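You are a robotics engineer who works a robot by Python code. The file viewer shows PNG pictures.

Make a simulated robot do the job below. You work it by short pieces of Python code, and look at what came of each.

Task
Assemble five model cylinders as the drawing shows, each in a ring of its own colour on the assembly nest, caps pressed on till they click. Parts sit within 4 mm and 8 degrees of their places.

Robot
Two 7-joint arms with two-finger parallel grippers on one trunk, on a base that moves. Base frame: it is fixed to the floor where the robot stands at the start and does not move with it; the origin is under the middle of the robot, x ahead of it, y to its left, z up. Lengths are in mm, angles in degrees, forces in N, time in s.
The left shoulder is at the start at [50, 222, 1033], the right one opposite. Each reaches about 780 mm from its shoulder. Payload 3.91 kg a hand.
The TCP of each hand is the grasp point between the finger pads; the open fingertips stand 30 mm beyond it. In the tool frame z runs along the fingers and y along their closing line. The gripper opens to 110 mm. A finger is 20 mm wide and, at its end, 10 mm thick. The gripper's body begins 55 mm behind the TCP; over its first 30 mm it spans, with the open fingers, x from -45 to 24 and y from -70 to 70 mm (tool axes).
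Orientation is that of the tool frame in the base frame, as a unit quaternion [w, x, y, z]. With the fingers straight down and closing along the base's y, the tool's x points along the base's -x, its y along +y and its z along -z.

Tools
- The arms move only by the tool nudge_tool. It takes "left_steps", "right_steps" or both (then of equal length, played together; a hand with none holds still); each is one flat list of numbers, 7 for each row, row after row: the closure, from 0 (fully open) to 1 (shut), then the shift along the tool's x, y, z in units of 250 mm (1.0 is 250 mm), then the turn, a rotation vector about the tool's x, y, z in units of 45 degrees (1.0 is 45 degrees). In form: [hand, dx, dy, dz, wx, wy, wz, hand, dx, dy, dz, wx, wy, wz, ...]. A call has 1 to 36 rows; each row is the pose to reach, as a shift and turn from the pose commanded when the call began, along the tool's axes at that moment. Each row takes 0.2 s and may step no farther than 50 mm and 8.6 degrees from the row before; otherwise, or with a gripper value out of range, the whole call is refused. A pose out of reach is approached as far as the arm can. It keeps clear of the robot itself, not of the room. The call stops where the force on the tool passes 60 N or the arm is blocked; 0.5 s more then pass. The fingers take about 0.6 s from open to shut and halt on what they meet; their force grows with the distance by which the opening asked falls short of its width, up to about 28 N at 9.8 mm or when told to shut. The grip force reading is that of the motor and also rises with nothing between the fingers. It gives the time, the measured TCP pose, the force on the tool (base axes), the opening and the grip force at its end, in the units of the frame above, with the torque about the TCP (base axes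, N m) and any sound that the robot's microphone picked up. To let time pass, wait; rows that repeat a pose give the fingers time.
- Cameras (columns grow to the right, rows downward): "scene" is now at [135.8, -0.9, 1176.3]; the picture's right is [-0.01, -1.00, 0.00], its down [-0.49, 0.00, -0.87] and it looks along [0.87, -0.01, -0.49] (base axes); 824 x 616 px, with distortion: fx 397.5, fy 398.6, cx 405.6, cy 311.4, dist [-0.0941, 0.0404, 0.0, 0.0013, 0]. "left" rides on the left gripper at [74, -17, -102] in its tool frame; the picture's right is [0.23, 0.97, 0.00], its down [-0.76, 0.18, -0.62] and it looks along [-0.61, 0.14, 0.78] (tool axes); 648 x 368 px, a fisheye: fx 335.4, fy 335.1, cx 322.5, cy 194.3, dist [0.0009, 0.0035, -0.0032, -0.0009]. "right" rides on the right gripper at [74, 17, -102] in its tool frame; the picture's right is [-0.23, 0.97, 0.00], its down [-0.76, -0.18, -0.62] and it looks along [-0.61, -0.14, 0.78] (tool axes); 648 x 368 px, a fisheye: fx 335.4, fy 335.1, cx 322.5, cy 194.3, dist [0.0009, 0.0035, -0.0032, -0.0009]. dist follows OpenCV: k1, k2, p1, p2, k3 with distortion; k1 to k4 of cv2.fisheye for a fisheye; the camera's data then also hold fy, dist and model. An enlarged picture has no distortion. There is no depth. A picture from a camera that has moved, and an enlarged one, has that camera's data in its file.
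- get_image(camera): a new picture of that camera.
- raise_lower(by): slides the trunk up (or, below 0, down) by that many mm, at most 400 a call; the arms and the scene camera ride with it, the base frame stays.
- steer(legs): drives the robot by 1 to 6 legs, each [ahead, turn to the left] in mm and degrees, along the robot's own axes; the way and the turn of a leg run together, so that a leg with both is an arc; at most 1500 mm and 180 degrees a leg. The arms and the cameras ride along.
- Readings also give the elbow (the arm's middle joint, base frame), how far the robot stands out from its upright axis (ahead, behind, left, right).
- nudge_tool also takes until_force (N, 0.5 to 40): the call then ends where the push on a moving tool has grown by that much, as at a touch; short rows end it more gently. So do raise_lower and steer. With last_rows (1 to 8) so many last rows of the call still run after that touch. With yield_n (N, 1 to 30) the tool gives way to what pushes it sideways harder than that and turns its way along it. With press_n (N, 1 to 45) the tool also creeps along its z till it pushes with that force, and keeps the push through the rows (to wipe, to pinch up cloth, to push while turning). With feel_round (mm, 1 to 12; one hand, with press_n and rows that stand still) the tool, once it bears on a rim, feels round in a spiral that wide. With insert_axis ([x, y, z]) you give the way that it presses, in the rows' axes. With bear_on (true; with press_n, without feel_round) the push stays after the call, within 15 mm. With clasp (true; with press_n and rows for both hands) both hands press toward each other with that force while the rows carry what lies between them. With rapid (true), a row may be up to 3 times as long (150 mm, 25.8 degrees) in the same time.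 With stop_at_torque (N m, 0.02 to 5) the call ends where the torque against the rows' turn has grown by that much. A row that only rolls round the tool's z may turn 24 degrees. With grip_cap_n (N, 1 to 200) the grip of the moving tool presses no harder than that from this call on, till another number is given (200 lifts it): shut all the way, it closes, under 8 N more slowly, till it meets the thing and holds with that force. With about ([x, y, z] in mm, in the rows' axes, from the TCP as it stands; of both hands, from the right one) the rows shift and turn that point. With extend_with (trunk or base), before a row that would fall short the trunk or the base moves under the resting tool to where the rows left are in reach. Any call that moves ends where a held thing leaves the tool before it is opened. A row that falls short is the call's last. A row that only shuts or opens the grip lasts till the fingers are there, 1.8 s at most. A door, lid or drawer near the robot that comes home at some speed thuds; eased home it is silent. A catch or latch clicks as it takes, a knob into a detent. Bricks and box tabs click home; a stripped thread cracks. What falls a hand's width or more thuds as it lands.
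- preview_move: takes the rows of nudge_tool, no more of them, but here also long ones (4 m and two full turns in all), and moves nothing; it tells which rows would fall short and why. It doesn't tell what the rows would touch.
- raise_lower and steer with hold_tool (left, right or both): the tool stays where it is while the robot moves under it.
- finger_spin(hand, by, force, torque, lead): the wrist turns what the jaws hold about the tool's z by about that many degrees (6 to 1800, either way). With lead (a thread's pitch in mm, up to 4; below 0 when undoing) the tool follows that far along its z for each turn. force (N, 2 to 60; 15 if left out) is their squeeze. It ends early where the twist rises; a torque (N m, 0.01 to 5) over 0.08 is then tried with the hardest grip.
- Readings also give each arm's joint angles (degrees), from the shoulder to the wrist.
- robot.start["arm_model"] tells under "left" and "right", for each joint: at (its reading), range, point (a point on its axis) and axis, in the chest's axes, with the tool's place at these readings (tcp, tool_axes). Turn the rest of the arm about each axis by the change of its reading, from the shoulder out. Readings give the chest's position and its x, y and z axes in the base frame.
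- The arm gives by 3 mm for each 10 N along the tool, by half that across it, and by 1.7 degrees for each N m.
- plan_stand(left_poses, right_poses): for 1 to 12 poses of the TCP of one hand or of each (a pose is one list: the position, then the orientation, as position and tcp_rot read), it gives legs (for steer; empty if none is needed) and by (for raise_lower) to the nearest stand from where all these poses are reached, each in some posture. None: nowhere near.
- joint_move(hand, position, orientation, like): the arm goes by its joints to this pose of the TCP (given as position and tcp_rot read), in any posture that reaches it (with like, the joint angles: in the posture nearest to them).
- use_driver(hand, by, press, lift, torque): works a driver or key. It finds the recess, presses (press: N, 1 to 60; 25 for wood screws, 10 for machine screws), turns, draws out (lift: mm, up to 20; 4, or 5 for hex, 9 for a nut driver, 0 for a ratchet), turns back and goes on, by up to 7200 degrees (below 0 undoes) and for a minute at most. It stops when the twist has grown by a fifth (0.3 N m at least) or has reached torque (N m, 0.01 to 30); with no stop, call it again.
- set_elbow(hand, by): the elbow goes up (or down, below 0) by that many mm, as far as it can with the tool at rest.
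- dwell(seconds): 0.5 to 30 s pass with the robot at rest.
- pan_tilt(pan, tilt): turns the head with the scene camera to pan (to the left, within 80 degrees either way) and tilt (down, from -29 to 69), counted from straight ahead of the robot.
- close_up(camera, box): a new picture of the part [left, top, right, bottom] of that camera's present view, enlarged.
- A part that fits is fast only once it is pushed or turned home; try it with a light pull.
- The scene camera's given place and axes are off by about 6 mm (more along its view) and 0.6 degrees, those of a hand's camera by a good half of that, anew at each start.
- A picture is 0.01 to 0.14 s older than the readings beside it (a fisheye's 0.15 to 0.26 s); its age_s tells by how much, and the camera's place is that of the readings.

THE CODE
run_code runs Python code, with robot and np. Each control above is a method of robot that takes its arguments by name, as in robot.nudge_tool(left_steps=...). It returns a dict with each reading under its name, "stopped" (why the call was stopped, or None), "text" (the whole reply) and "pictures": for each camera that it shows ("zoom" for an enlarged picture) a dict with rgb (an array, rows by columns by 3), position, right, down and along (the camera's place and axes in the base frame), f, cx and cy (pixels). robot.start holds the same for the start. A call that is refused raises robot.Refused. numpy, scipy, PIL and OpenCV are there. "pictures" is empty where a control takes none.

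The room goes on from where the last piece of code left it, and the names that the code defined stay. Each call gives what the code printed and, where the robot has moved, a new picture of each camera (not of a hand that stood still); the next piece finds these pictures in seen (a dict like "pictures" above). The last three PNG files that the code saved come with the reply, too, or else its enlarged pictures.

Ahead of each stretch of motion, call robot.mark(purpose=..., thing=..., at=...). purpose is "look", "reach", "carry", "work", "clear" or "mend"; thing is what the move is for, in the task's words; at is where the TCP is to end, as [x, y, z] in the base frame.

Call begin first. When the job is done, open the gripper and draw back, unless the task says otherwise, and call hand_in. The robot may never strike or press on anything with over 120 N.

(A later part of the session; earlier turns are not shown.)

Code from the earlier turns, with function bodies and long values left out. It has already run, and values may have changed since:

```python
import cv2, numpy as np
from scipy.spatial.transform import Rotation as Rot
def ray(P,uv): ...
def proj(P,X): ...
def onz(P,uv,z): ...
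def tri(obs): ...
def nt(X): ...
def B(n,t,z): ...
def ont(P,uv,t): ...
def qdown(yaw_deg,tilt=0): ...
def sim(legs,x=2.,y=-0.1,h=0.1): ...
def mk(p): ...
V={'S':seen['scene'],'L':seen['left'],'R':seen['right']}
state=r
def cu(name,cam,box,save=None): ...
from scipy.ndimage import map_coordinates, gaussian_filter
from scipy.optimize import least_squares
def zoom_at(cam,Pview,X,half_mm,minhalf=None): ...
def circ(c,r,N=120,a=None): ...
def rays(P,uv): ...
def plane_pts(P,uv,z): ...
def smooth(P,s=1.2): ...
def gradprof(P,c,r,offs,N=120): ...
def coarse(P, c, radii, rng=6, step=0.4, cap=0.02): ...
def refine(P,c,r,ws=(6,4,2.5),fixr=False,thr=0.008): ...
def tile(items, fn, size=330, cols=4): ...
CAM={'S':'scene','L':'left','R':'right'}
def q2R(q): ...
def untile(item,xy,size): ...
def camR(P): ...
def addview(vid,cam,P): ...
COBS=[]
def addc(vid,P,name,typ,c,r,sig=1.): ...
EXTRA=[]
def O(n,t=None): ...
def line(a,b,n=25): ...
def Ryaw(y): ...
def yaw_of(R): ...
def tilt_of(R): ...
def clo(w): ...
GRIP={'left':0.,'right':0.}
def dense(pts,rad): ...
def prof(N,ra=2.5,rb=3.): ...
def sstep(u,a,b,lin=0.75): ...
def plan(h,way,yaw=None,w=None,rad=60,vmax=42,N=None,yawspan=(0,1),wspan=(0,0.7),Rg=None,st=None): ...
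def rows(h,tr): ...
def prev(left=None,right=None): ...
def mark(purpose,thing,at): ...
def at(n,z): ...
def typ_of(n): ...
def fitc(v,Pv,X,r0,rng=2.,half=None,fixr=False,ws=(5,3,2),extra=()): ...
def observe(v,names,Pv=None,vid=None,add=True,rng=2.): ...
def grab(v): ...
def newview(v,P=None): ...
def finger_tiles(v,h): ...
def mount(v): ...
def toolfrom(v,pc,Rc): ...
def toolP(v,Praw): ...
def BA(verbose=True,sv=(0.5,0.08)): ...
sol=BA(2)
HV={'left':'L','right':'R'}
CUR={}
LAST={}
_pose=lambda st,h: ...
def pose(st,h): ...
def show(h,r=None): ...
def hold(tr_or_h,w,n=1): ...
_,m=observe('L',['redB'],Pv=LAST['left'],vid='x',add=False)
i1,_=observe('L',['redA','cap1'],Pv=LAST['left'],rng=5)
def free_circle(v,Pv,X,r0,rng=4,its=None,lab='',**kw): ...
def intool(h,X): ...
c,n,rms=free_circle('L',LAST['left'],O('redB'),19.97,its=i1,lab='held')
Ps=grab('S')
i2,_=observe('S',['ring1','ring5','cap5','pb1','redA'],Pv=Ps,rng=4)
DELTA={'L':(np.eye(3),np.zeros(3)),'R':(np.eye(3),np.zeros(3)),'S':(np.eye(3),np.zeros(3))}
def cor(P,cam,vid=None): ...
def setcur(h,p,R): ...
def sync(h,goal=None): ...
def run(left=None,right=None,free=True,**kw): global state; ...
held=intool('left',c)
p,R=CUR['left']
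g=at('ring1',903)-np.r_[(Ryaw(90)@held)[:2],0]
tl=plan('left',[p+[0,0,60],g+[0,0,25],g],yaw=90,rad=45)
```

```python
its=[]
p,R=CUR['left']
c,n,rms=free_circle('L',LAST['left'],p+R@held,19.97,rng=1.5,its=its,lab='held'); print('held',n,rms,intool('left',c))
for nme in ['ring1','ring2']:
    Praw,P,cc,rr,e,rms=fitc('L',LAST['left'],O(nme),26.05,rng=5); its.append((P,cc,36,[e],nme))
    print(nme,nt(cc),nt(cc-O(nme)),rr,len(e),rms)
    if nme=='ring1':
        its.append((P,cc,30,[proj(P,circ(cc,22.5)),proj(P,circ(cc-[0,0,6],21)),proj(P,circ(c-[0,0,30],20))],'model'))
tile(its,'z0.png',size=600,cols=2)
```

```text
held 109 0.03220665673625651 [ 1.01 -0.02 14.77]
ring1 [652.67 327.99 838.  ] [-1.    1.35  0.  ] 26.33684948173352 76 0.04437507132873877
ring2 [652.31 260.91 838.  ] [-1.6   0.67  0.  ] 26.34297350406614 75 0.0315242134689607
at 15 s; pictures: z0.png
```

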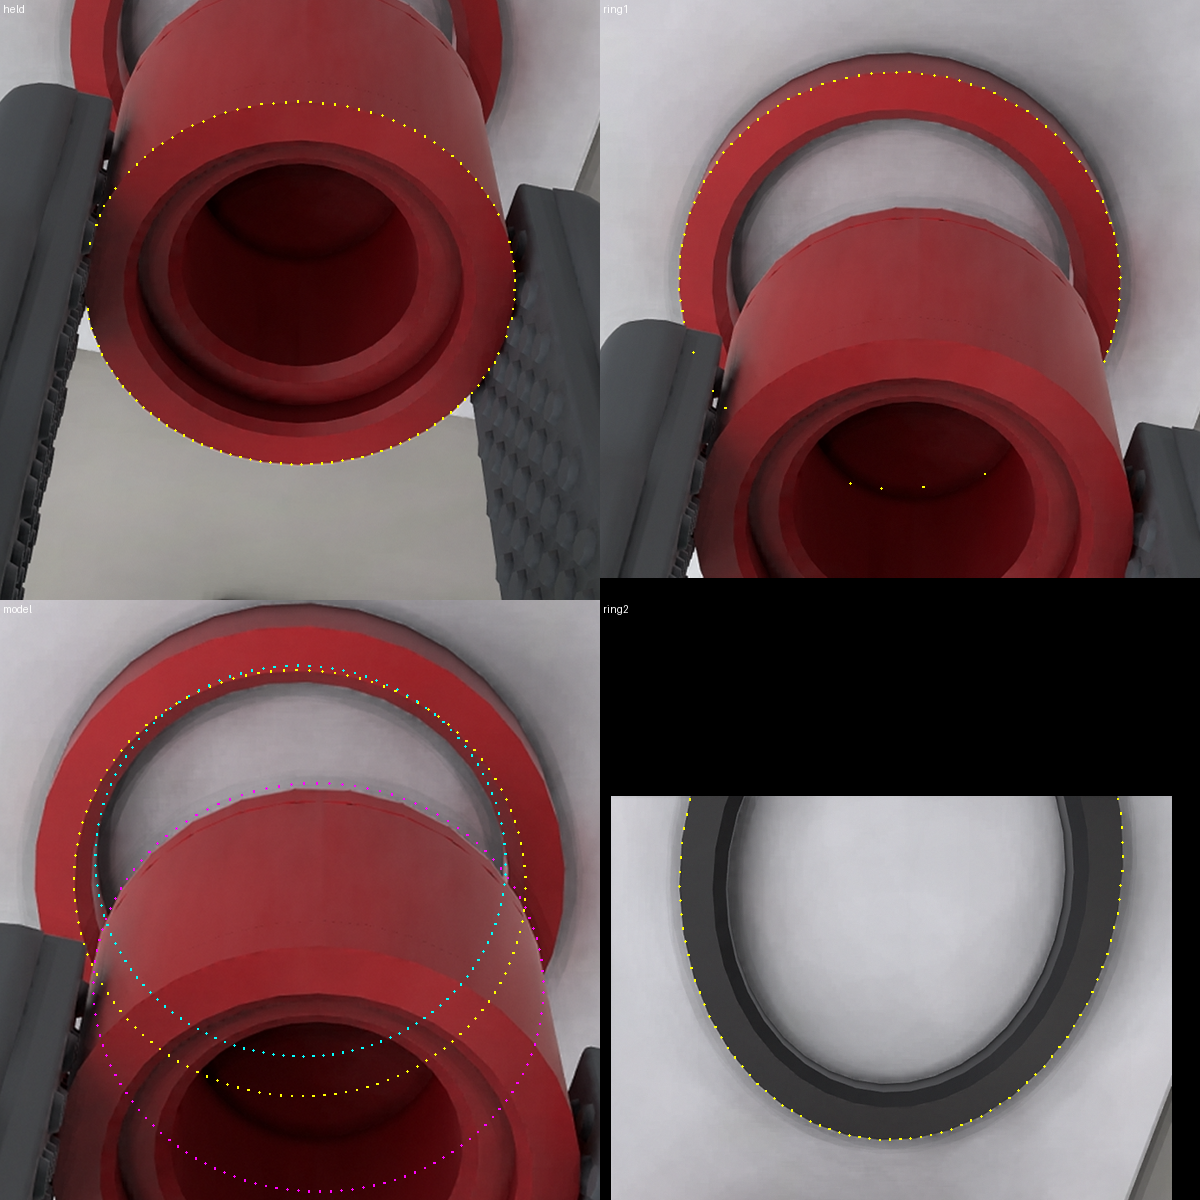

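```python
its=[]
cr,n,rms=free_circle('L',LAST['left'],O('ring1'),25.9,rng=5); 
p,R=CUR['left']; hb=p+R@(held+[0,0,30])
d=cr-hb; print('ring',nt(cr),'move',nt(d))
g=p+d+[0,0,-12]
tl=plan('left',[p+np.r_[d[:2],-8],g],vmax=5,rad=4)
mark('carry','red barrel',g+[0,0,4])
r=run(tl,until_force=4,free=False)
```

```text
ring [652.89 325.38 838.65] move [  1.94  -1.26 -23.33]
['time: 17.2', "stopped in row 8 (left hand): the force on the tool changed by as much as was asked; the commanded pose now lies on the row's line, as far along as the tool got"] stopped: stopped in row 8 (left hand): the force on the tool changed by as much as was asked; the commanded pose now lies on the row's line, as far along as the tool got
left ntz [654.08 326.63 884.51] (read [-0.1 -0.  -0.2] ) yaw 89.6 tilt [-0.03  0.12] w 39.1 gf 18.4 F [-0.7  0.9  0.4] T [-0.    0.09 -0.03] elbow [ 670.  607. 1145.] q7 6.8
   off goal [ 1.18  0.34 13.1 ]
at 17 s; pictures: scene, left, 130_zoom.png
```

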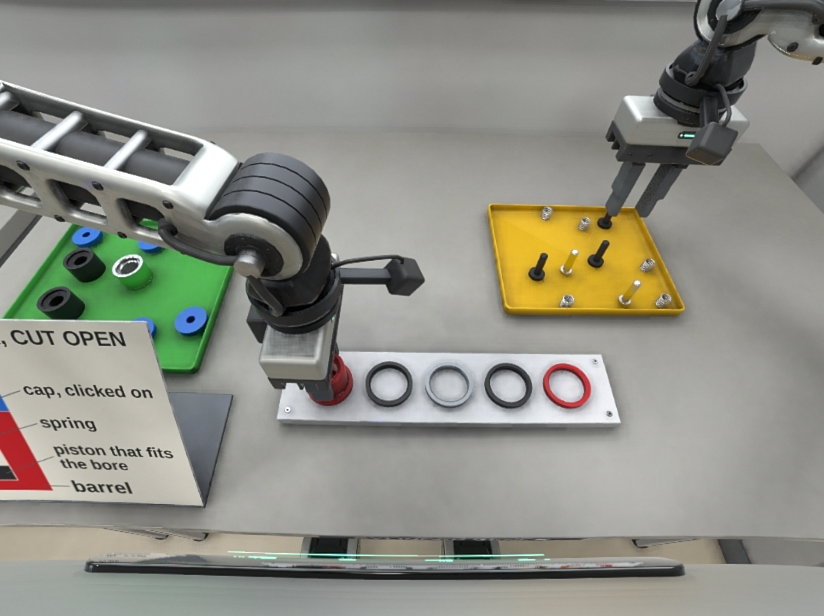

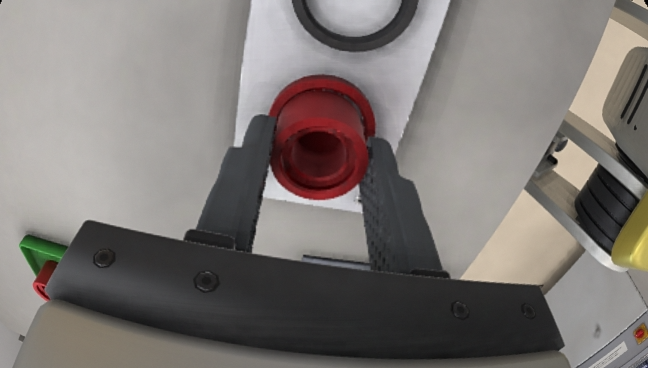

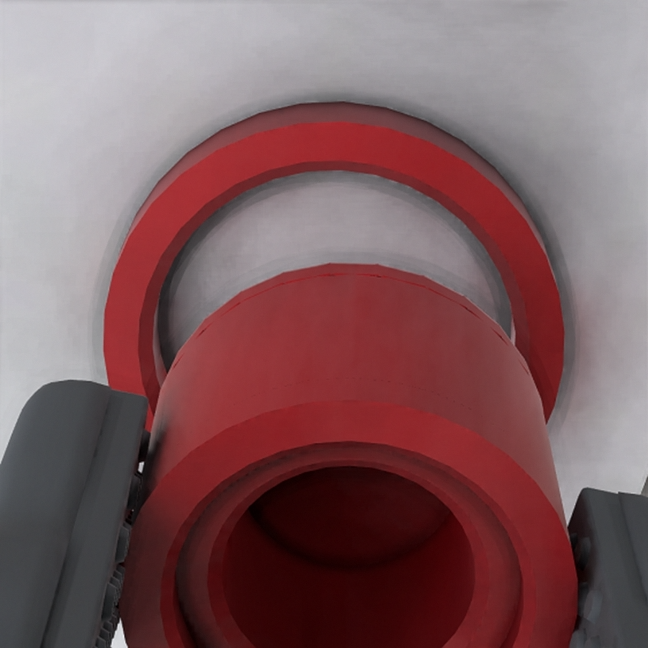

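```python
its=[]; print(state['chest position'])
p,R=CUR['left']
c,n,rms=free_circle('L',LAST['left'],p+R@held,19.97,rng=2.5,its=its,lab='held'); print('held',n,rms,intool('left',c))
cr,n,rms=free_circle('L',LAST['left'],O('ring1'),25.9,rng=5,its=its,lab='ring'); print(nt(cr),n,rms,'ring - barrel bottom',nt(cr-(c+R@[0,0,30])))
c2,n,rms=free_circle('L',LAST['left'],O('ring2'),25.9,rng=5,its=its,lab='ring2'); print(nt(c2),n,rms)
Ps=grab('S'); P=cor(zoom_at('scene',cor(Ps,'S'),O('ring1'),36),'S'); its.append((P,O('ring1')+[0,0,8],36,[],'scene'))
tile(its,'z0.png',size=600,cols=2)
```

```text
[434.4, 4.2, 1140.1]
held 110 0.03351498666328474 [ 1.01 -0.02 14.77]
[653.29 324.62 838.73] 51 0.06551794458074922 ring - barrel bottom [-0.78 -1.1  -1.01]
[653.49 259.88 841.93] 77 0.033159270552396335
at 17 s; pictures: z0.png
```

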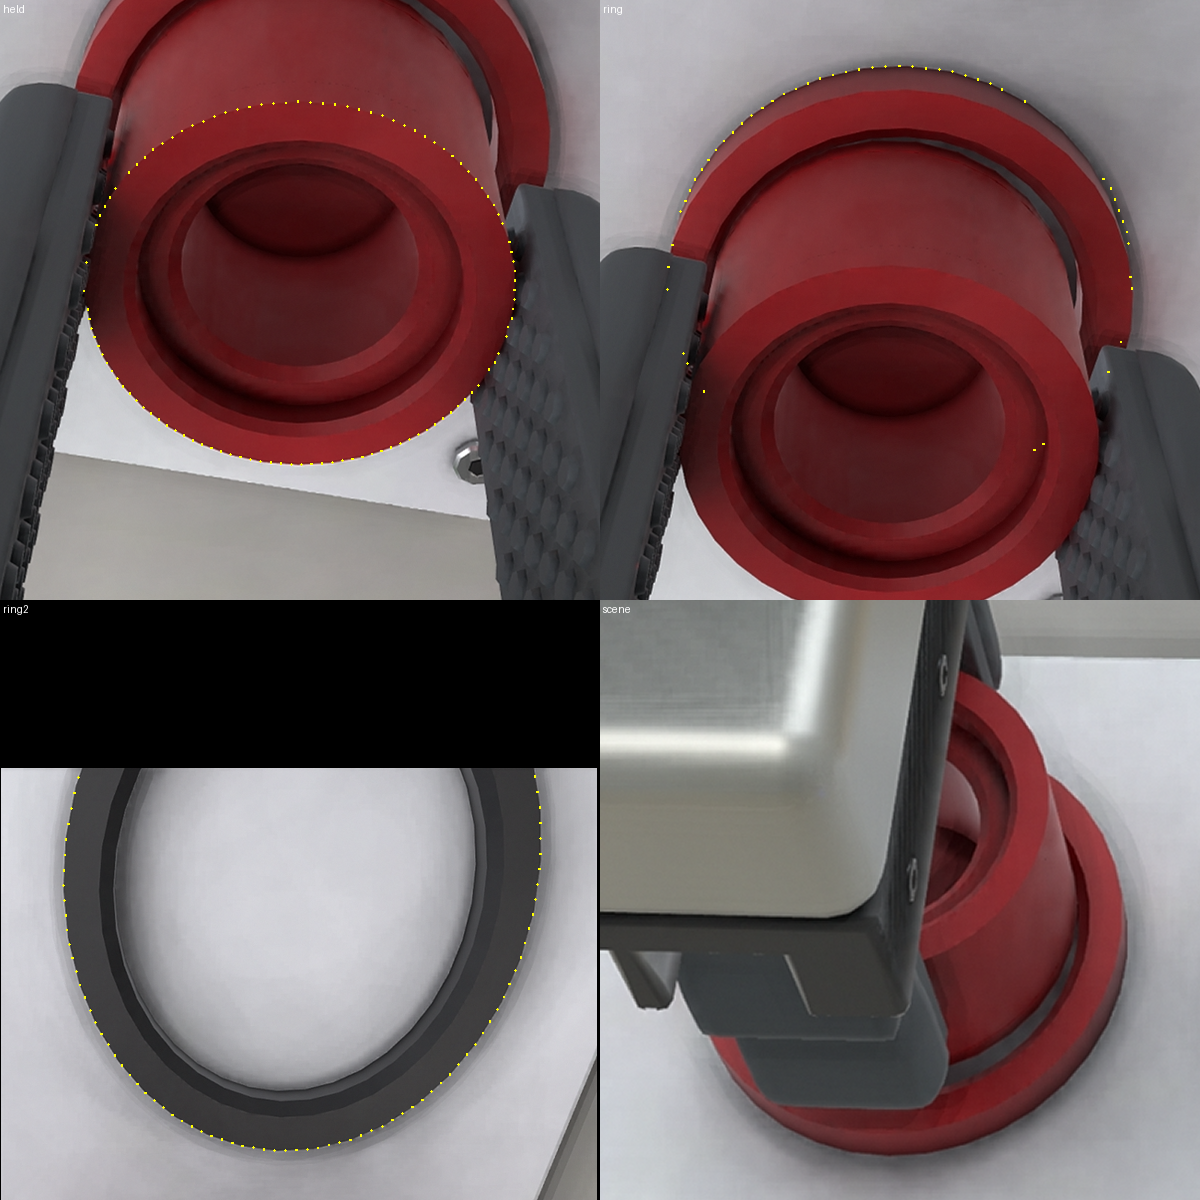

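```python
def radial_profile(P,c,r0,r1,dz=0,arc=None):
    im=smooth(P,1.0); a=np.linspace(*(arc or (0,2*np.pi)),90); rs=np.arange(r0,r1,0.05); out=[]
    for r_ in rs:
        p=proj(P,circ(np.array(c)+[0,0,dz],r_,a=a)); out.append(np.stack([map_coordinates(im[:,:,k],[p[:,1],p[:,0]],order=1,mode='nearest') for k in range(3)],-1))
    g=np.linalg.norm(np.diff(np.array(out),axis=0),axis=-1); g=np.tanh(g/0.004).mean(1)
    pk=[(round(float(rs[i]+0.025),2),round(float(g[i]),2)) for i in range(1,len(g)-1) if g[i]>=g[i-1] and g[i]>g[i+1] and g[i]>0.35]
    return pk
print('ring',radial_profile(its[2][0],c2,18,28))
print('barrel',radial_profile(its[0][0],c,9,22))
for dz in (-1,-1.5,-2): print(dz,'ring',radial_profile(its[2][0],c2,19,23,dz))
for dz in (-4,-4.5,-5,-6,-6.5): print(dz,'barrel',radial_profile(its[0][0],c,9,17,dz))
def mfit(v,X,circles,rng=4.,zr=3.,Pv=None,its=None,lab='',half=None,fixz=False,occl=None,Pz=None,axis=None):
    """concentric level circles [(r,dz)] with a free 3D centre"""
    X=np.array(X,float); rmax=max(r for r,_ in circles)
    if Pz is None:
        Pv=Pv or (LAST[CAM[v]] if v!='S' else grab('S'))
        Pz=cor(zoom_at(CAM[v],cor(Pv,v),X,half or rmax+rng+5,minhalf=25),v)
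    P=Pz; o=P['position']; H,W=P['rgb'].shape[:2]
    sc=np.linalg.norm(X-o)/P['f']
    step=0.25 if rmax>12 else 0.15
    im=smooth(P,float(np.clip(round(step/sc*0.6,1),1.2,3)))
    gx=np.gradient(im,axis=1);gy=np.gradient(im,axis=0)
    a=np.linspace(0,2*np.pi,60,endpoint=False)
    Y=np.vstack([circ([0,0,dz],r,a=a) for r,dz in circles]);Y2=np.vstack([circ([0,0,dz],r,a=a+1e-3) for r,dz in circles])
    keep=np.ones(len(Y),bool) if occl is None else ~occl(P,X+Y)
    Y=Y[keep];Y2=Y2[keep]
    t=proj(P,X+Y2)-proj(P,X+Y);t/=np.linalg.norm(t,axis=1)[:,None];n=np.stack([t[:,1],-t[:,0]],1)
    u=(X-o)/(o[2]-X[2])
    g=np.arange(-rng,rng+1e-6,step); best=(-1,None)
    for dzz in ([0] if fixz else np.arange(-zr,zr+1e-6,1.0)):
        D=np.array([(dx,dy,0) for dx in g for dy in g])-u*dzz
        p=proj(P,((X+Y)[None]+D[:,None]).reshape(-1,3)).reshape(len(D),len(Y),2)
        ins=(p[...,0]>1)&(p[...,1]>1)&(p[...,0]<W-2)&(p[...,1]<H-2)
        iu=np.clip(np.round(p[...,0]).astype(int),0,W-1);iv=np.clip(np.round(p[...,1]).astype(int),0,H-1)
        gn=np.linalg.norm(gx[iv,iu]*n[None,:,0,None]+gy[iv,iu]*n[None,:,1,None],axis=-1)
        gt=np.linalg.norm(gx[iv,iu]*t[None,:,0,None]+gy[iv,iu]*t[None,:,1,None],axis=-1)
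        s=(np.tanh(np.maximum(0,gn-2*gt)/0.006)*ins).mean(1); k=s.argmax()
        if s[k]>best[0]: best=(s[k],X+D[k])
    c=best[1]
    for w in (max(3,0.35/sc),max(2,0.2/sc)):
        E=[]
        for r,dz in circles:
            offs=np.arange(-w,w+.01,0.25); p,nn,gg=gradprof(P,c+[0,0,dz],r,offs)
            k=gg.argmax(1);e=p+nn*offs[k][:,None]
            ok=(k>0)&(k<len(offs)-1)&(gg.max(1)>0.006)&(e[:,0]>2)&(e[:,1]>2)&(e[:,0]<W-3)&(e[:,1]<H-3)
            if occl is not None: ok&=~occl(P,circ(c+[0,0,dz],r))
            E.append(e[ok])
        def f(q):
            z=X[2] if fixz else q[2]
            return np.concatenate([np.hypot(*(plane_pts(P,e,z+dz)[:,:2]-q[:2]).T)-r for e,(r,dz) in zip(E,circles) if len(e)]+[[(q[2]-X[2])*0.005]])
        s=least_squares(f,c,loss='cauchy',f_scale=0.7*sc); c=s.x.copy()
        if fixz: c[2]=X[2]
    res=f(s.x); ng=int((np.abs(res)<1.5*sc).sum())
    if its is not None: its.append((P,c,rmax+6,E,lab+' %.2f/%d'%(best[0],ng)))
    return c,round(float(best[0]),2),ng
```

```text
ring [(18.73, 0.76), (18.83, 0.76), (18.98, 0.74), (19.08, 0.75), (19.23, 0.76), (19.38, 0.75), (19.48, 0.75), (20.18, 0.73), (20.33, 0.74), (22.03, 0.78), (26.03, 0.76), (26.83, 0.63), (27.43, 0.68), (27.58, 0.66)]
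barrel [(9.18, 0.37), (9.28, 0.37), (9.68, 0.48), (9.88, 0.48), (10.03, 0.48), (10.53, 0.56), (10.73, 0.55), (11.13, 0.61), (11.23, 0.61), (11.48, 0.64), (11.88, 0.7), (12.13, 0.71), (12.48, 0.77), (12.58, 0.77), (12.83, 0.77), (12.98, 0.77), (13.18, 0.8), (13.58, 0.78), (13.78, 0.8), (14.03, 0.84), (14.13, 0.85), (14.68, 0.91), (15.73, 0.45), (16.38, 0.97), (19.88, 1.0), (20.03, 1.0), (20.58, 0.5), (21.18, 0.48), (21.33, 0.47), (21.53, 0.48), (21.63, 0.47), (21.73, 0.46), (21.88, 0.44)]
-1 ring [(19.12, 0.75), (19.43, 0.76), (19.58, 0.76), (20.38, 0.77), (20.48, 0.77), (22.23, 0.75)]
-1.5 ring [(19.07, 0.75), (19.23, 0.76), (19.38, 0.75), (19.53, 0.76), (19.73, 0.75), (20.53, 0.78), (20.63, 0.78), (22.28, 0.7)]
-2 ring [(19.23, 0.76), (19.38, 0.76), (19.53, 0.75), (19.73, 0.75), (19.83, 0.73), (20.63, 0.79), (22.43, 0.62)]
-4 barrel [(9.33, 0.36), (9.48, 0.35), (10.58, 0.71), (10.83, 0.69), (11.13, 0.62), (11.38, 0.57), (11.68, 0.53), (11.98, 0.46), (12.13, 0.44), (12.58, 0.88), (12.88, 0.58), (13.58, 0.73), (14.13, 0.86), (14.43, 0.92), (15.03, 0.76), (15.43, 0.71), (15.73, 0.64), (15.83, 0.64), (16.18, 0.62), (16.43, 0.57), (16.78, 0.52)]
-4.5 barrel [(9.38, 0.37), (9.48, 0.36), (9.58, 0.36), (10.28, 0.48), (11.13, 0.83), (11.43, 0.65), (12.43, 0.54), (12.88, 0.71), (13.93, 0.78), (14.33, 0.89), (15.23, 0.7), (15.43, 0.7), (15.53, 0.7), (15.63, 0.68), (15.83, 0.64), (16.23, 0.6), (16.38, 0.58), (16.58, 0.58), (16.68, 0.58), (16.88, 0.53)]
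-5 barrel [(9.28, 0.38), (9.48, 0.36), (9.63, 0.35), (9.98, 0.45), (10.13, 0.46), (10.33, 0.45), (10.58, 0.43), (11.38, 0.98), (12.13, 0.47), (12.23, 0.46), (12.63, 0.49), (13.08, 0.71), (13.33, 0.67), (13.53, 0.65), (13.68, 0.65), (14.33, 0.78), (14.58, 0.74), (14.93, 0.68), (15.03, 0.69), (15.13, 0.69), (15.33, 0.68), (15.68, 0.65), (15.78, 0.64), (16.33, 0.58), (16.48, 0.59), (16.73, 0.56), (16.88, 0.55)]
-6 barrel [(9.53, 0.52), (9.93, 0.43), (10.18, 0.46), (10.28, 0.46), (10.38, 0.46), (10.48, 0.46), (10.58, 0.46), (10.68, 0.48), (10.98, 0.59), (11.18, 0.61), (11.68, 0.75), (11.78, 0.74), (12.38, 0.51), (12.58, 0.51), (12.83, 0.49), (13.18, 0.54), (13.53, 0.62), (13.63, 0.63), (13.73, 0.65), (13.98, 0.68), (14.83, 0.62), (15.13, 0.61), (15.38, 0.63), (15.48, 0.64), (15.83, 0.59), (15.98, 0.61), (16.23, 0.6), (16.43, 0.6), (16.73, 0.58), (16.83, 0.58)]
-6.5 barrel [(9.38, 0.5), (9.93, 0.45), (10.18, 0.45), (10.33, 0.45), (10.63, 0.56), (10.78, 0.57), (11.08, 0.54), (11.33, 0.56), (11.78, 0.56), (12.18, 0.72), (12.73, 0.53), (12.98, 0.56), (13.28, 0.56), (13.58, 0.51), (13.68, 0.51), (14.13, 0.61), (14.33, 0.64), (14.68, 0.57), (15.08, 0.57), (15.43, 0.62), (15.63, 0.61), (15.73, 0.62), (15.98, 0.59), (16.23, 0.57), (16.48, 0.6), (16.83, 0.67)]
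at 17 s; pictures: none, as the robot has not moved
```

```python
RING=[(26.0,0),(22.0,0)]; BAR=[(19.98,0),(16.4,0)]; CAP=[(19.98,0),(5.5,0)]
its=[]
c,s,n=mfit('L',p+R@held,BAR,rng=1.5,zr=1,its=its,lab='held'); print(intool('left',c),s,n)
cr,s,n=mfit('L',at('ring1',841),RING,rng=3,its=its,lab='ring1'); print(nt(cr),s,n,'ring - bottom',nt(cr-(c+R@[0,0,30])))
c2,s,n=mfit('L',at('ring2',841),RING,rng=3,its=its,lab='ring2'); print(nt(c2),s,n)
tile(its,'z0.png',size=450,cols=3)
```

```text
[ 0.95 -0.01 14.83] 0.89 225
[653.12 326.01 841.58] 0.52 135 ring - bottom [-0.93  0.24  1.91]
[653.42 259.89 841.83] 0.64 156
at 17 s; pictures: z0.png
```

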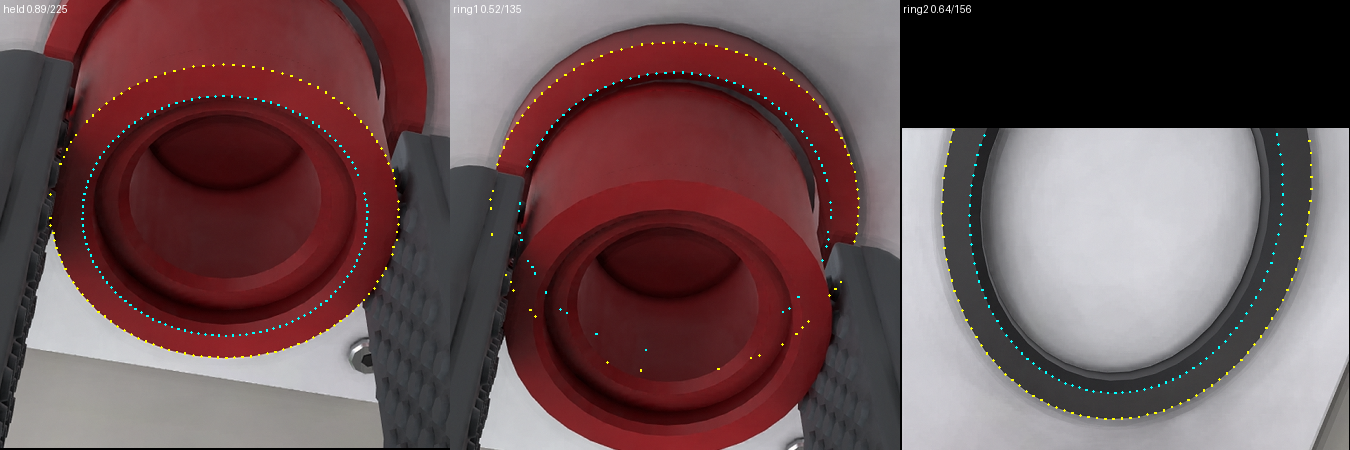

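```python
p,R=CUR['left']; d=B(-0.95,0.24,0)
tl=[(GRIP['left'],p+d+[0,0,-z],R) for z in (0.5,3,6,9)]
mark('carry','red barrel',p+d+[0,0,-5])
r=run(tl,until_force=10,free=False)
its=[];p,R=CUR['left']
c,s,n=mfit('L',p+R@held,BAR,rng=1.5,zr=2,its=its,lab='held'); print(intool('left',c),s,n)
cr,s,n=mfit('L',at('ring1',841),RING,rng=3,its=its,lab='ring1'); print(nt(cr),s,n,'ring - bottom',nt(cr-(c+R@[0,0,30])))
c2,s,n=mfit('L',at('ring2',841),RING,rng=3,its=its,lab='ring2'); print(nt(c2),s,n)
tile(its,'z0.png',size=450,cols=3)
```

```text
['time: 18.9', "stopped in row 4 (left hand): the force on the tool changed by as much as was asked; the commanded pose now lies on the row's line, as far along as the tool got"] stopped: stopped in row 4 (left hand): the force on the tool changed by as much as was asked; the commanded pose now lies on the row's line, as far along as the tool got
left ntz [653.05 327.33 879.31] (read [ 0.  -1.  -0.3] ) yaw 89.5 tilt [-0.22  0.06] w 39.1 gf 18.8 F [-2.9 -0.2  0.4] T [-0.02  0.1  -0.01] elbow [ 671.  604. 1140.] q7 6.9
   off goal [-0.08  0.46  3.8 ]
[ 0.87 -0.   15.01] 0.88 228
[652.2  326.63 841.16] 0.56 143 ring - bottom [-0.67  0.12  6.87]
[652.45 260.47 841.52] 0.63 158
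at 19 s; pictures: scene, left, z0.png
```

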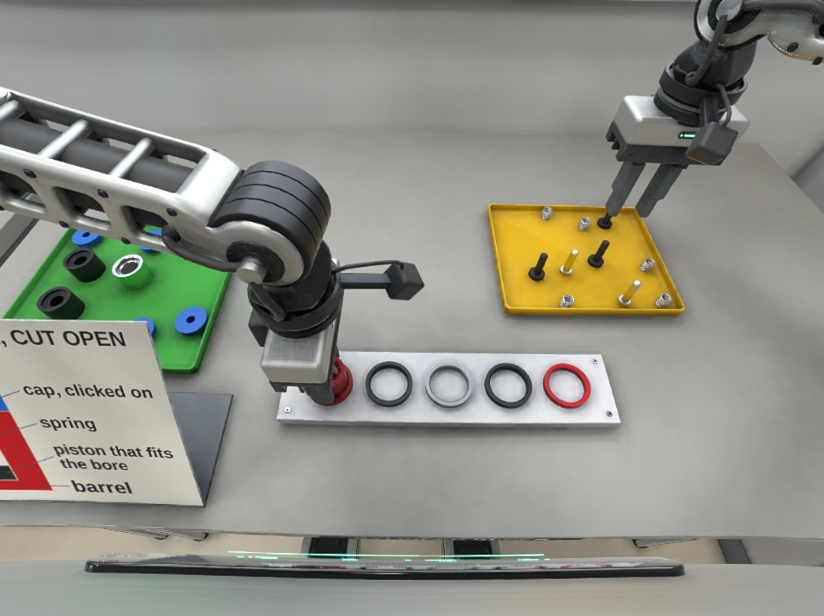

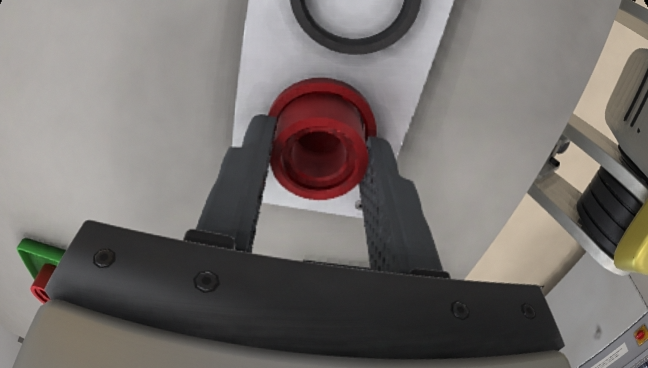

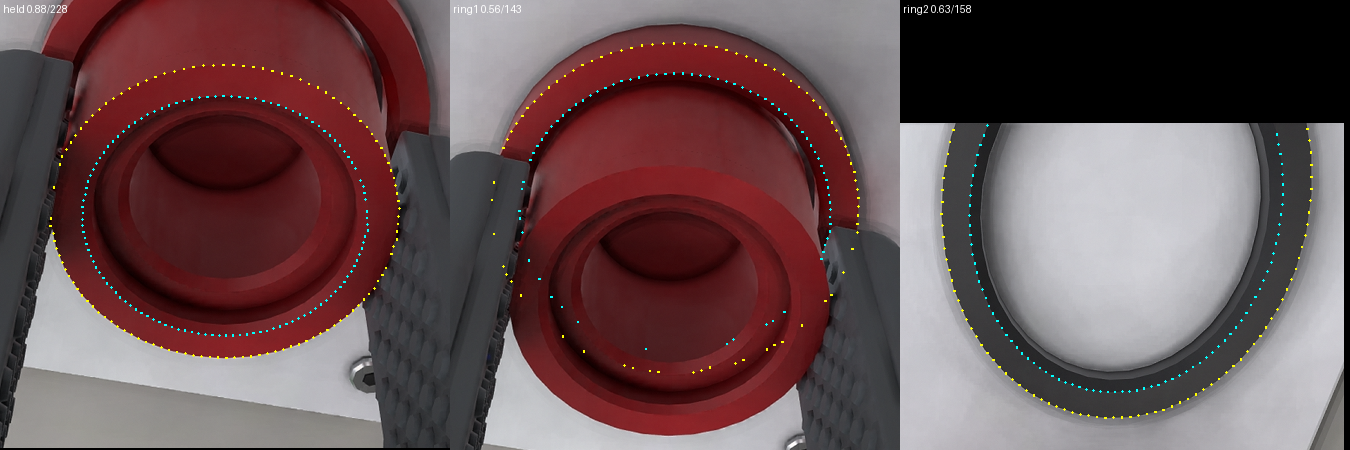

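```python
def addobs(v,lst,sig=1.3):
    """lst: (name,type,centre in live frame,radius)"""
    vid,Pv=newview(v,LAST[CAM[v]] if v!='S' else None); addview(vid,v,Pv); P=cor(Pv,v); Rc=np.stack([P['right'],P['down'],P['along']],1)
    for n,t,c,r_ in lst:
        d=c-P['position'];D=np.linalg.norm(d)
        COBS.append((vid,n,t,camR(Pv)@Rc.T@d/D,None if r_ is None else r_/D,sig))
addobs('L',[('ring1','ring',cr,26.0),('ring2','ring',c2,26.0)],2.)
EXTRA[:]=[lambda x,idx:(x[idx['rbar']]-19.98)/0.05,lambda x,idx:(x[idx['rcap']]-19.98)/0.05,lambda x,idx:(x[idx['rring']]-25.95)/0.08]
sol=BA(1,sv=(0.7,0.1))
sync('left')
mark('clear','red barrel',CUR['left'][0])
r=run(hold('left',54))
p,R=CUR['left']; g=at('redA',sol['zbar'][0]+30+14)
tl=plan('left',[p+[0,0,55],g+[0,0,35],g],yaw=90,w=54,rad=40)
mark('reach','red barrel',g)
r=run(tl)
```

```text
cost 28.3 n 362
camS [ 2.66  3.76 -2.49  0.63  0.29 -0.34] [0.91 0.96 0.77 0.13 0.11 0.1 ]
camL [ 1.63 -1.71  2.62 -0.26  0.06  0.26] [0.32 0.42 0.5  0.13 0.11 0.07]
camR [ 3.14 -1.27  4.68  0.09  0.09  0.36] [0.36 0.49 0.53 0.16 0.13 0.08]
blkA [817.7 696. ]; blkB [748.5 693.1]; cap1 [733.3 513.3]; cap2 [715.2 577.1]; cap3 [699.1 634.7]; cap4 [872.2 620.8]; cap5 [881.7 729.5]; pb1 [823.1  64.6]; pb2 [849.7 -25.8]; pb3 [928.8 -61.7]; ps1 [830.8  22.1]; ps2 [780.6 -47. ]; redA [881.6 534.1]; redB [792.3 524.8]; ring1 [652.1 326.3]; ring2 [652.4 260.5]; ring3 [652.6 194.3]; ring4 [652.7 128.4]; ring5 [652.9  62.5]; silv [805.4 618.6]; zbar [853.64] [0.76]
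zcap [834.91] [0.78]
zphead [829.62] [1.07]
zptop [865.96] [0.92]
zring [841.17] [0.99]
rbar [19.95] [0.04]
rcap [19.97] [0.04]
rring [25.89] [0.07]
fing [ 9.79  0.86 29.88] [0.07 0.12 0.4 ]
[('S0', 'ps1', 'phead', 0.4, 0.0), ('S0', 'ps2', 'phead', 0.48, 0.0), ('L0', 'fing', -1, 1, 0.37), ('S0', 'fing', -1, 1, 0.51), ('S0', 'fing', 1, -1, 0.89), ('S0', 'fing', -1, -1, 0.4), ('S0', 'fing', 1, 1, 0.53)]
['time: 19.5'] stopped: None
left ntz [653.73 327.01 879.21] (read [ 0.4 -0.9 -0.6] ) yaw 89.5 tilt [-0.18  0.02] w 53.9 gf 0.1 F [-0.8 -0.1 -0.2] T [-0.01  0.02  0.  ] elbow [ 673.  608. 1140.] q7 6.7
   off goal [ 1.7  -0.8  -0.24]
['time: 22.1'] stopped: None
left ntz [881.1  534.9  897.17] (read [-1.1  0.6  0.1] ) yaw 90.0 tilt [-0.06 -0.05] w 53.9 gf 0.1 F [ 0.2  0.8 -0.1] T [0.   0.   0.03] elbow [ 627.  665. 1140.] q7 -58.8
   off goal [-1.33  1.93 -1.18]
at 22 s; pictures: scene, left
```

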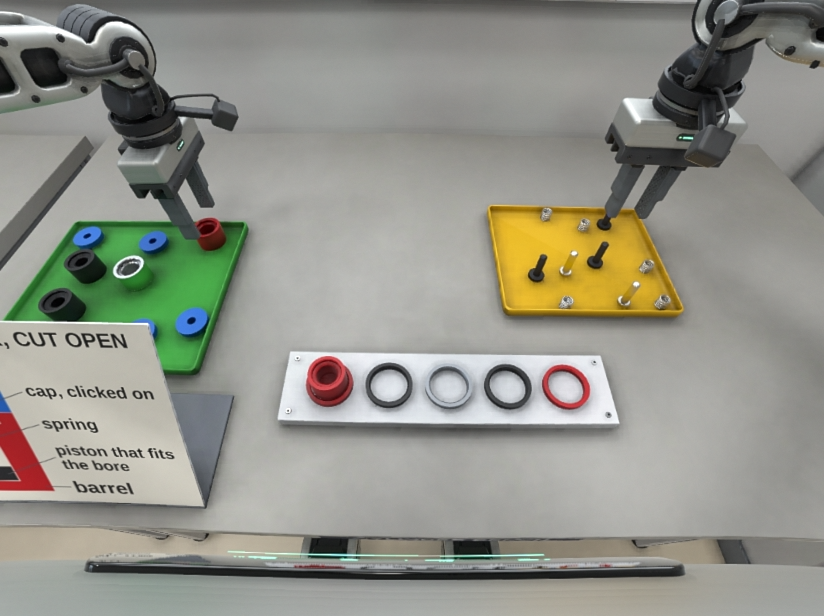

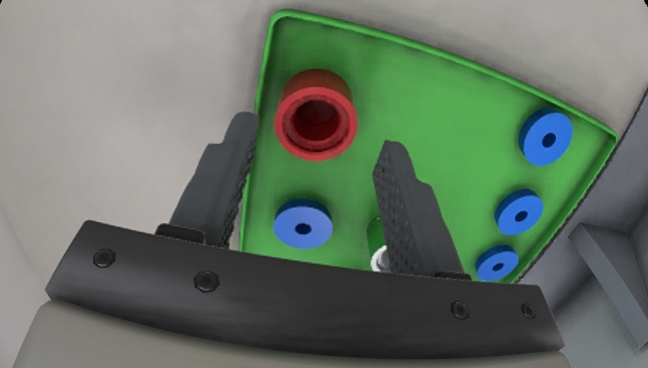

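```python
def locate(h,n,circles,z,rng=4,its=None,**kw):
    c,s,k=mfit(HV[h],at(n,z),circles,rng=rng,its=its,lab=n,**kw); print(n,nt(c),'d',nt(c-at(n,z)),s,k); return c,s,k
def pick_barrel(n,thing,ring,via=()):
    global held
    its=[]; c,s,k=locate('left',n,BAR,sol['zbar'][0],its=its); assert s>0.6 and k>150
    g=c+[0,0,16]; p,R=CUR['left']
    tl=plan('left',[np.r_[g[:2],p[2]-10],g],vmax=16,rad=6)
    mark('reach',thing,g); run(tl+hold(tl,32))
    assert 37.5<state['left_grip_width']<40.5
    p,R=CUR['left']; c,s,k=mfit('L',p+R@[0,0,16],BAR,rng=3,its=its,lab='held'); held=intool('left',c); print('held',held,s,k)
    g=at(ring,sol['zring'][0]+10+30+held[2])-np.r_[(Ryaw(90)@held)[:2],0]
    tl=plan('left',[p+[0,0,62]]+[B(*v) for v in via]+[g+[0,0,38],g],yaw=90,rad=[0,40]+[80]*len(via)+[35,0])
    mark('carry',thing,g); run(tl)
    return its
def aim_barrel(ring,its):
    global held
    p,R=CUR['left']; c,s,k=mfit('L',p+R@held,BAR,rng=1.5,zr=1,its=its,lab='held'); held=intool('left',c); print('held',held,s,k)
    cr,s,k=locate('left',ring,RING,sol['zring'][0],rng=5,its=its)
    d=cr-(c+R@[0,0,30]); print('move',nt(d)); return d,s,k
its=pick_barrel('redA','red barrel','ring5')
d,s,k=aim_barrel('ring5',its)
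tile(its,'z0.png',size=380,cols=4)
```

```text
redA [882.91 533.24 852.3 ] d [ 1.28 -0.89 -1.34] 1.0 239
['time: 23.4'] stopped: None
left ntz [882.74 532.9  867.47] (read [ 0.1 -0.6 -2.1] ) yaw 90.0 tilt [-0.12 -0.04] w 38.9 gf 20.0 F [-0.1 -0.4  0.4] T [-0.01 -0.03 -0.01] elbow [ 633.  660. 1129.] q7 -58.9
   off goal [-0.42 -0.86 -2.08]
held [-1.27 -0.23 13.32] 0.95 228
['time: 27.2'] stopped: None
left ntz [653.35  60.13 894.9 ] (read [ 1.2 -2.6  0.3] ) yaw 90.0 tilt [-0.03 -0.05] w 38.5 gf 15.1 F [ 0.3  0.3 -0.2] T [-0.01  0.02  0.02] elbow [ 678.  339. 1140.] q7 8.6
   off goal [ 1.62 -2.67  1.02]
held [-1.3  -0.05 13.53] 0.85 223
ring5 [651.7   63.82 839.24] d [-1.23  1.35 -1.94] 0.54 161
move [ -1.67   2.43 -12.13]
at 27 s; pictures: scene, left, z0.png
```

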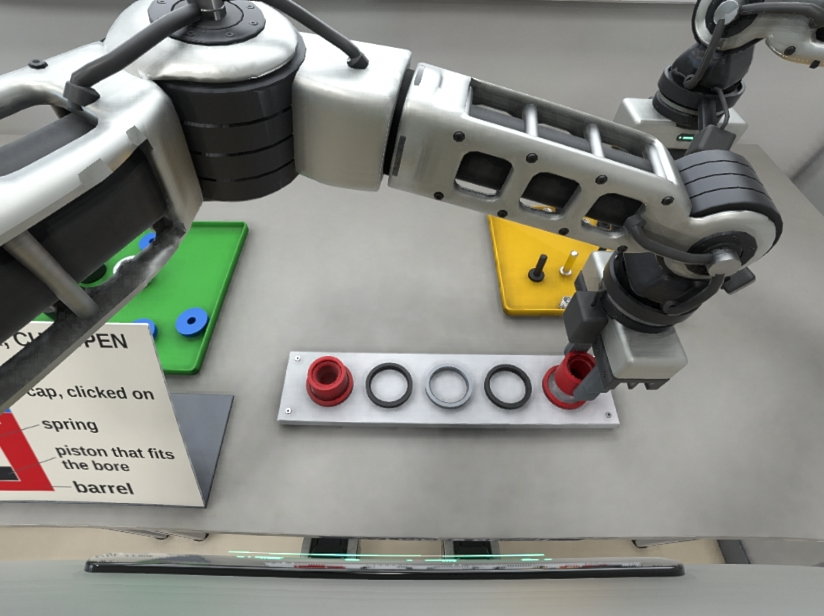

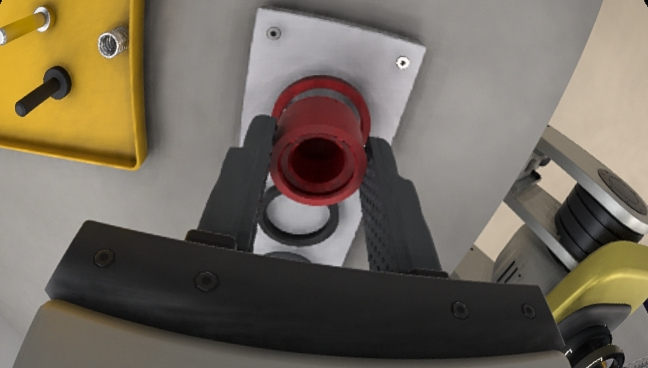

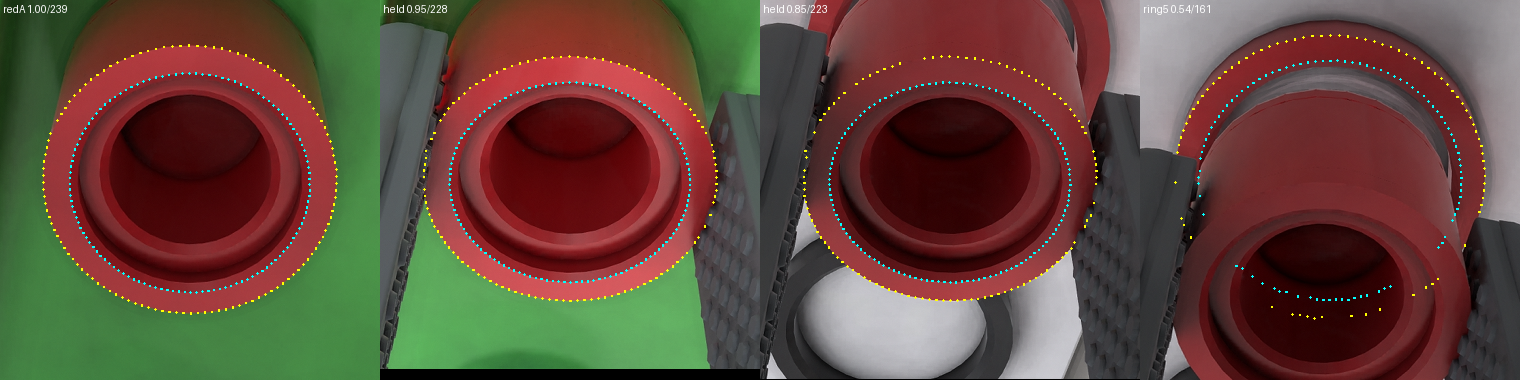

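```python
d0=d.copy(); print(state['chest position'],state['left_joint angles'])
state=robot.dwell(seconds=1.0); print(state['chest position'],state['left_joint angles']); sync('left'); show('left')
its=[];d,s,k=aim_barrel('ring5',its); print('hand moved by',nt(d0-d))
```

```text
[434.2, 4.8, 1141.6] [90.2, -21.7, -101.2, 78.0, -87.4, 79.0, 8.6]
[434.2, 4.8, 1141.5] [90.2, -21.6, -101.2, 78.0, -87.4, 79.0, 8.6]
left ntz [654.48  58.85 895.78] (read [ 0.2 -1.  -0.3] ) yaw 90.0 tilt [-0.12 -0.05] w 38.5 gf 15.6 F [-1.2 -0.5  0.3] T [-0.01  0.01  0.  ] elbow [ 678.  339. 1140.] q7 8.6
held [-1.37 -0.07 13.66] 0.85 224
ring5 [652.93  61.54 841.18] d [-0.   -0.92  0.01] 0.55 153
move [ -1.53   1.36 -10.95]
hand moved by [-0.14  1.06 -1.19]
at 28 s; pictures: scene, 165_zoom.png, 166_zoom.png
```

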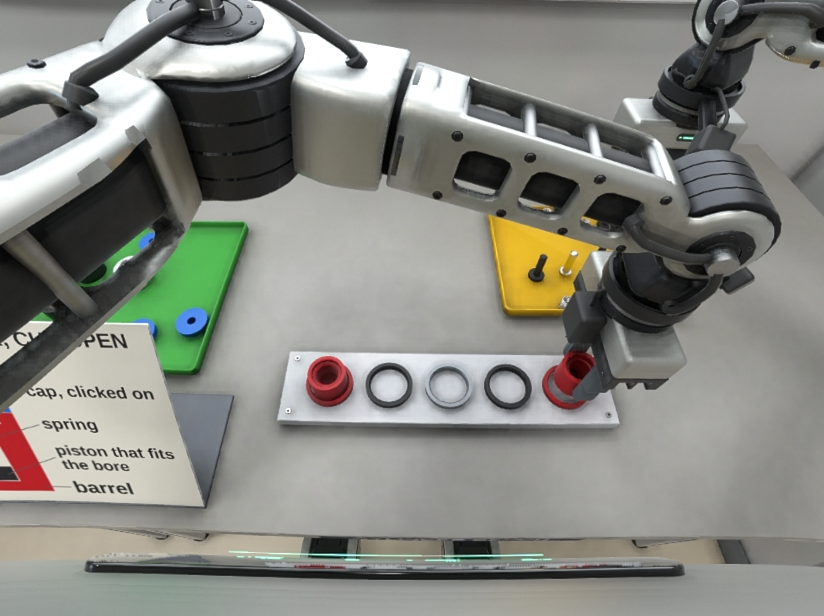

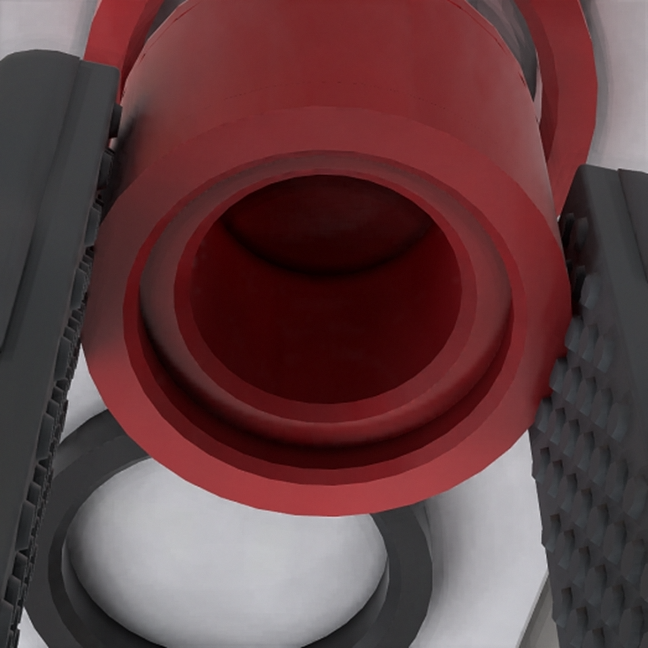

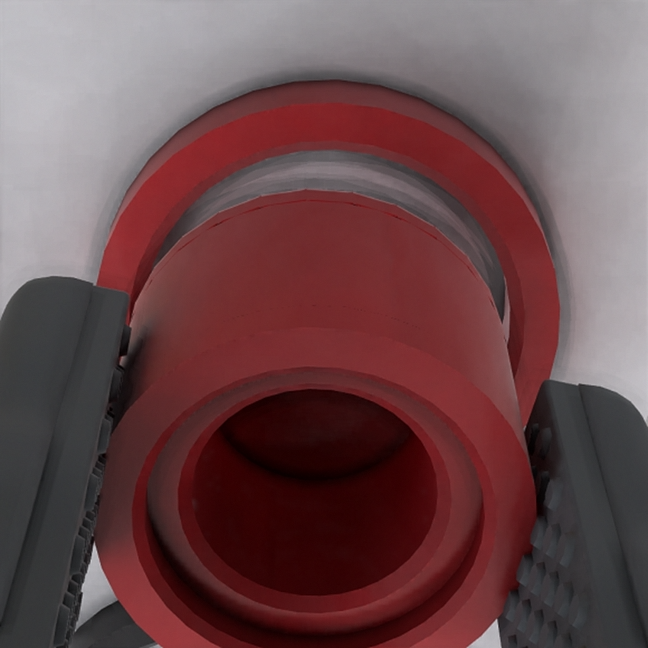

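```python
def prof(N,ra=2.5,rb=None):
    k=np.arange(N)+0.5
    rb=rb or min(8.,0.6*N)
    v=np.minimum(np.sin(np.minimum(1,k/ra)*np.pi/2),np.sin(np.minimum(1,(N-k)/rb)*np.pi/2)**2.2+0.01)
    return np.cumsum(v)/v.sum()
def sync(h,goal=None):
    LAST[h]=grab(HV[h]); p1,R1=toolP(HV[h],LAST[h]); p2,R2=_pose(state,h)
    p=0.6*p1+0.4*p2; R=Rot.from_matrix([R1,R2]).mean().as_matrix(); off=None
    if goal is not None:
        off=p-goal[0]
        if np.linalg.norm(off)<4: R=Rot.from_matrix([R,goal[1]]).mean().as_matrix()
    setcur(h,p,R); return off
def down(h,d,depth,force,step=4.5,lat=2,**kw):
    """shift by d's level part over the first rows, and sink by depth"""
    p,R=CUR[h]; n=max(lat+1,int(np.ceil(depth/step)))
    tr=[(GRIP[h],p+np.r_[d[:2]*min(1,(i+1)/lat),-depth*(i+1)/n],R) for i in range(n)]
    return run(**{h:tr},until_force=force,free=False,**kw)
def seat_barrel(ring,d,thing):
    global held
    mark('carry',thing,CUR['left'][0]+d+[0,0,-7])
    down('left',d,-d[2]+7+5,11)
    its=[];d2,s,k=aim_barrel(ring,its); print('depth in ring %.1f'%d2[2]); return d2,its
d2,its=seat_barrel('ring5',B(-1.45,1.1,d[2]),'red barrel')
tile(its,'z0.png',size=380,cols=2)
```

```text
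['time: 30.2', "stopped in row 6 (left hand): the force on the tool changed by as much as was asked; the commanded pose now lies on the row's line, as far along as the tool got"] stopped: stopped in row 6 (left hand): the force on the tool changed by as much as was asked; the commanded pose now lies on the row's line, as far along as the tool got
left ntz [654.59  60.22 877.47] (read [-0.1 -0.8  0.8] ) yaw 90.0 tilt [ 0.09 -0.05] w 38.5 gf 15.1 F [-0.2  0.1  0.8] T [0.04 0.04 0.03] elbow [ 676.  341. 1129.] q7 9.0
   off goal [1.56 0.28 4.64]
held [-1.33 -0.07 13.55] 0.88 219
ring5 [654.43  60.83 842.29] d [ 1.5  -1.64  1.12] 0.54 120
move [-0.29 -0.69  8.37]
depth in ring 8.4
at 30 s; pictures: scene, left, z0.png
```

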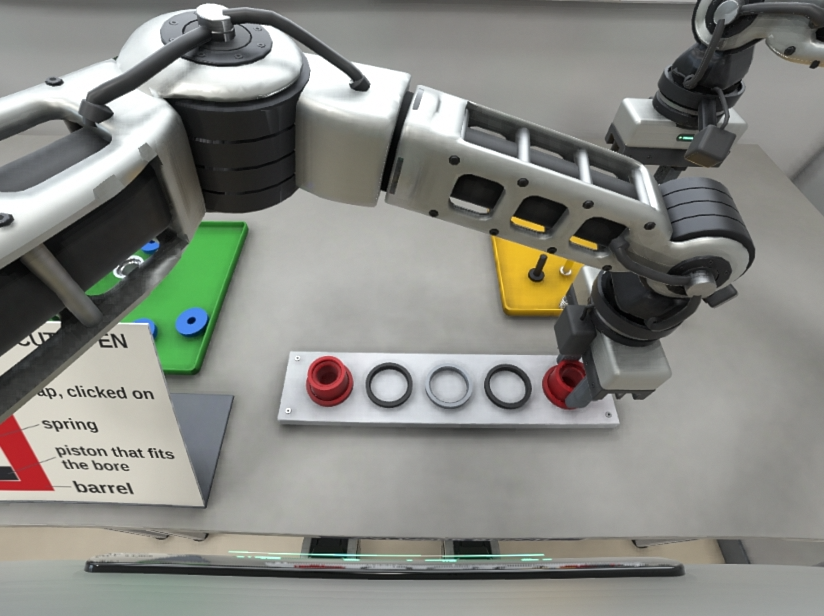

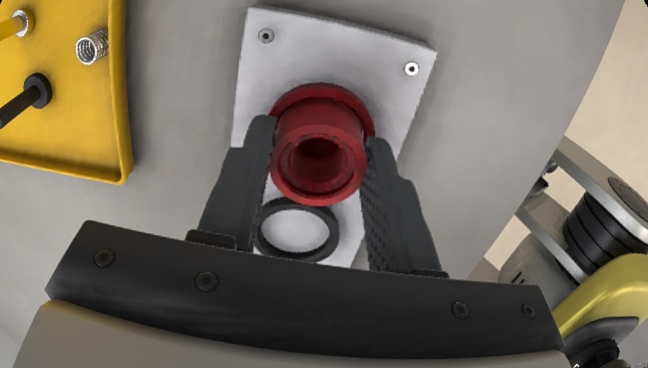

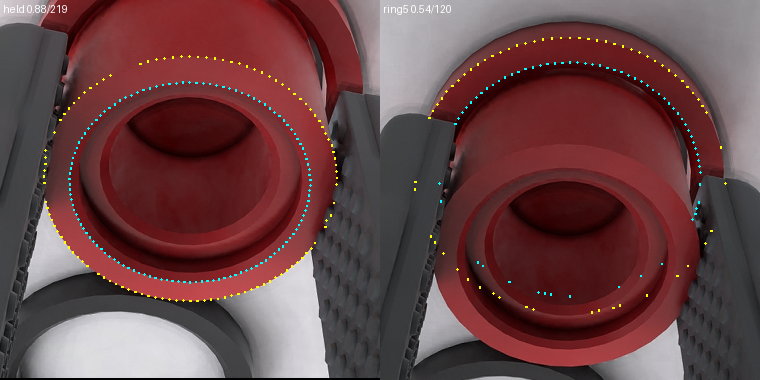

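```python
def release_reach(h,thing0,w0,thing,g,yaw,w,up=55,via=(),over=35,**kw):
    mark('clear',thing0,CUR[h][0]); run(**{h:hold(h,w0)})
    p,R=CUR[h]
    tr=plan(h,[p+[0,0,up]]+[B(*v) for v in via]+[g+[0,0,over],g],yaw=yaw,w=w,rad=[0,35]+[90]*len(via)+[30,0],**kw)
    mark('reach',thing,g); run(**{h:tr})
release_reach('left','red barrel',54,'silver barrel',at('silv',sol['zbar'][0]+30+12),90,54,up=58)
its=pick_barrel('silv','silver barrel','ring3')
d,s,k=aim_barrel('ring3',its)
tile(its,'z0.png',size=380,cols=4)
```

```text
['time: 30.7'] stopped: None
left ntz [654.6   60.3  877.44] (read [-0.1 -0.8  0.8] ) yaw 90.0 tilt [ 0.08 -0.05] w 54.4 gf 0.0 F [ 0.4 -0.6 -0.1] T [ 0.    0.   -0.03] elbow [ 676.  341. 1129.] q7 9.0
   off goal [ 0.02  0.08 -0.03]
['time: 35.0'] stopped: None
left ntz [802.88 619.43 895.25] (read [-0.2  0.6  0.2] ) yaw 90.0 tilt [ 0.07 -0.01] w 54.4 gf 0.1 F [0.6 0.5 0.3] T [-0.03  0.01  0.03] elbow [ 545.  734. 1147.] q7 -62.5
   off goal [-2.51  0.81 -0.39]
silv [805.77 618.04 850.99] d [ 0.38 -0.59 -2.65] 0.97 233
['time: 36.3'] stopped: None
left ntz [806.28 618.35 866.3 ] (read [-0.9 -0.6  0.9] ) yaw 90.0 tilt [ 0.05 -0.02] w 38.9 gf 18.2 F [-1.   0.2  0.5] T [0.02 0.   0.01] elbow [ 552.  726. 1140.] q7 -62.6
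   off goal [ 0.51  0.31 -0.69]
held [-0.38 -0.1  12.44] 0.92 224
['time: 40.1'] stopped: None
left ntz [653.31 193.35 894.95] (read [-0.4  0.3 -0.7] ) yaw 90.0 tilt [ 0.   -0.02] w 38.8 gf 18.9 F [ 0.8  0.1 -1.1] T [-0.01 -0.03 -0.01] elbow [ 707.  470. 1146.] q7 14.8
   off goal [ 0.79 -0.62  1.34]
held [-0.39 -0.07 12.5 ] 0.97 229
ring3 [653.56 194.02 839.51] d [ 0.94 -0.33 -1.66] 0.53 136
move [  0.18   0.3  -12.94]
at 40 s; pictures: scene, left, z0.png
```

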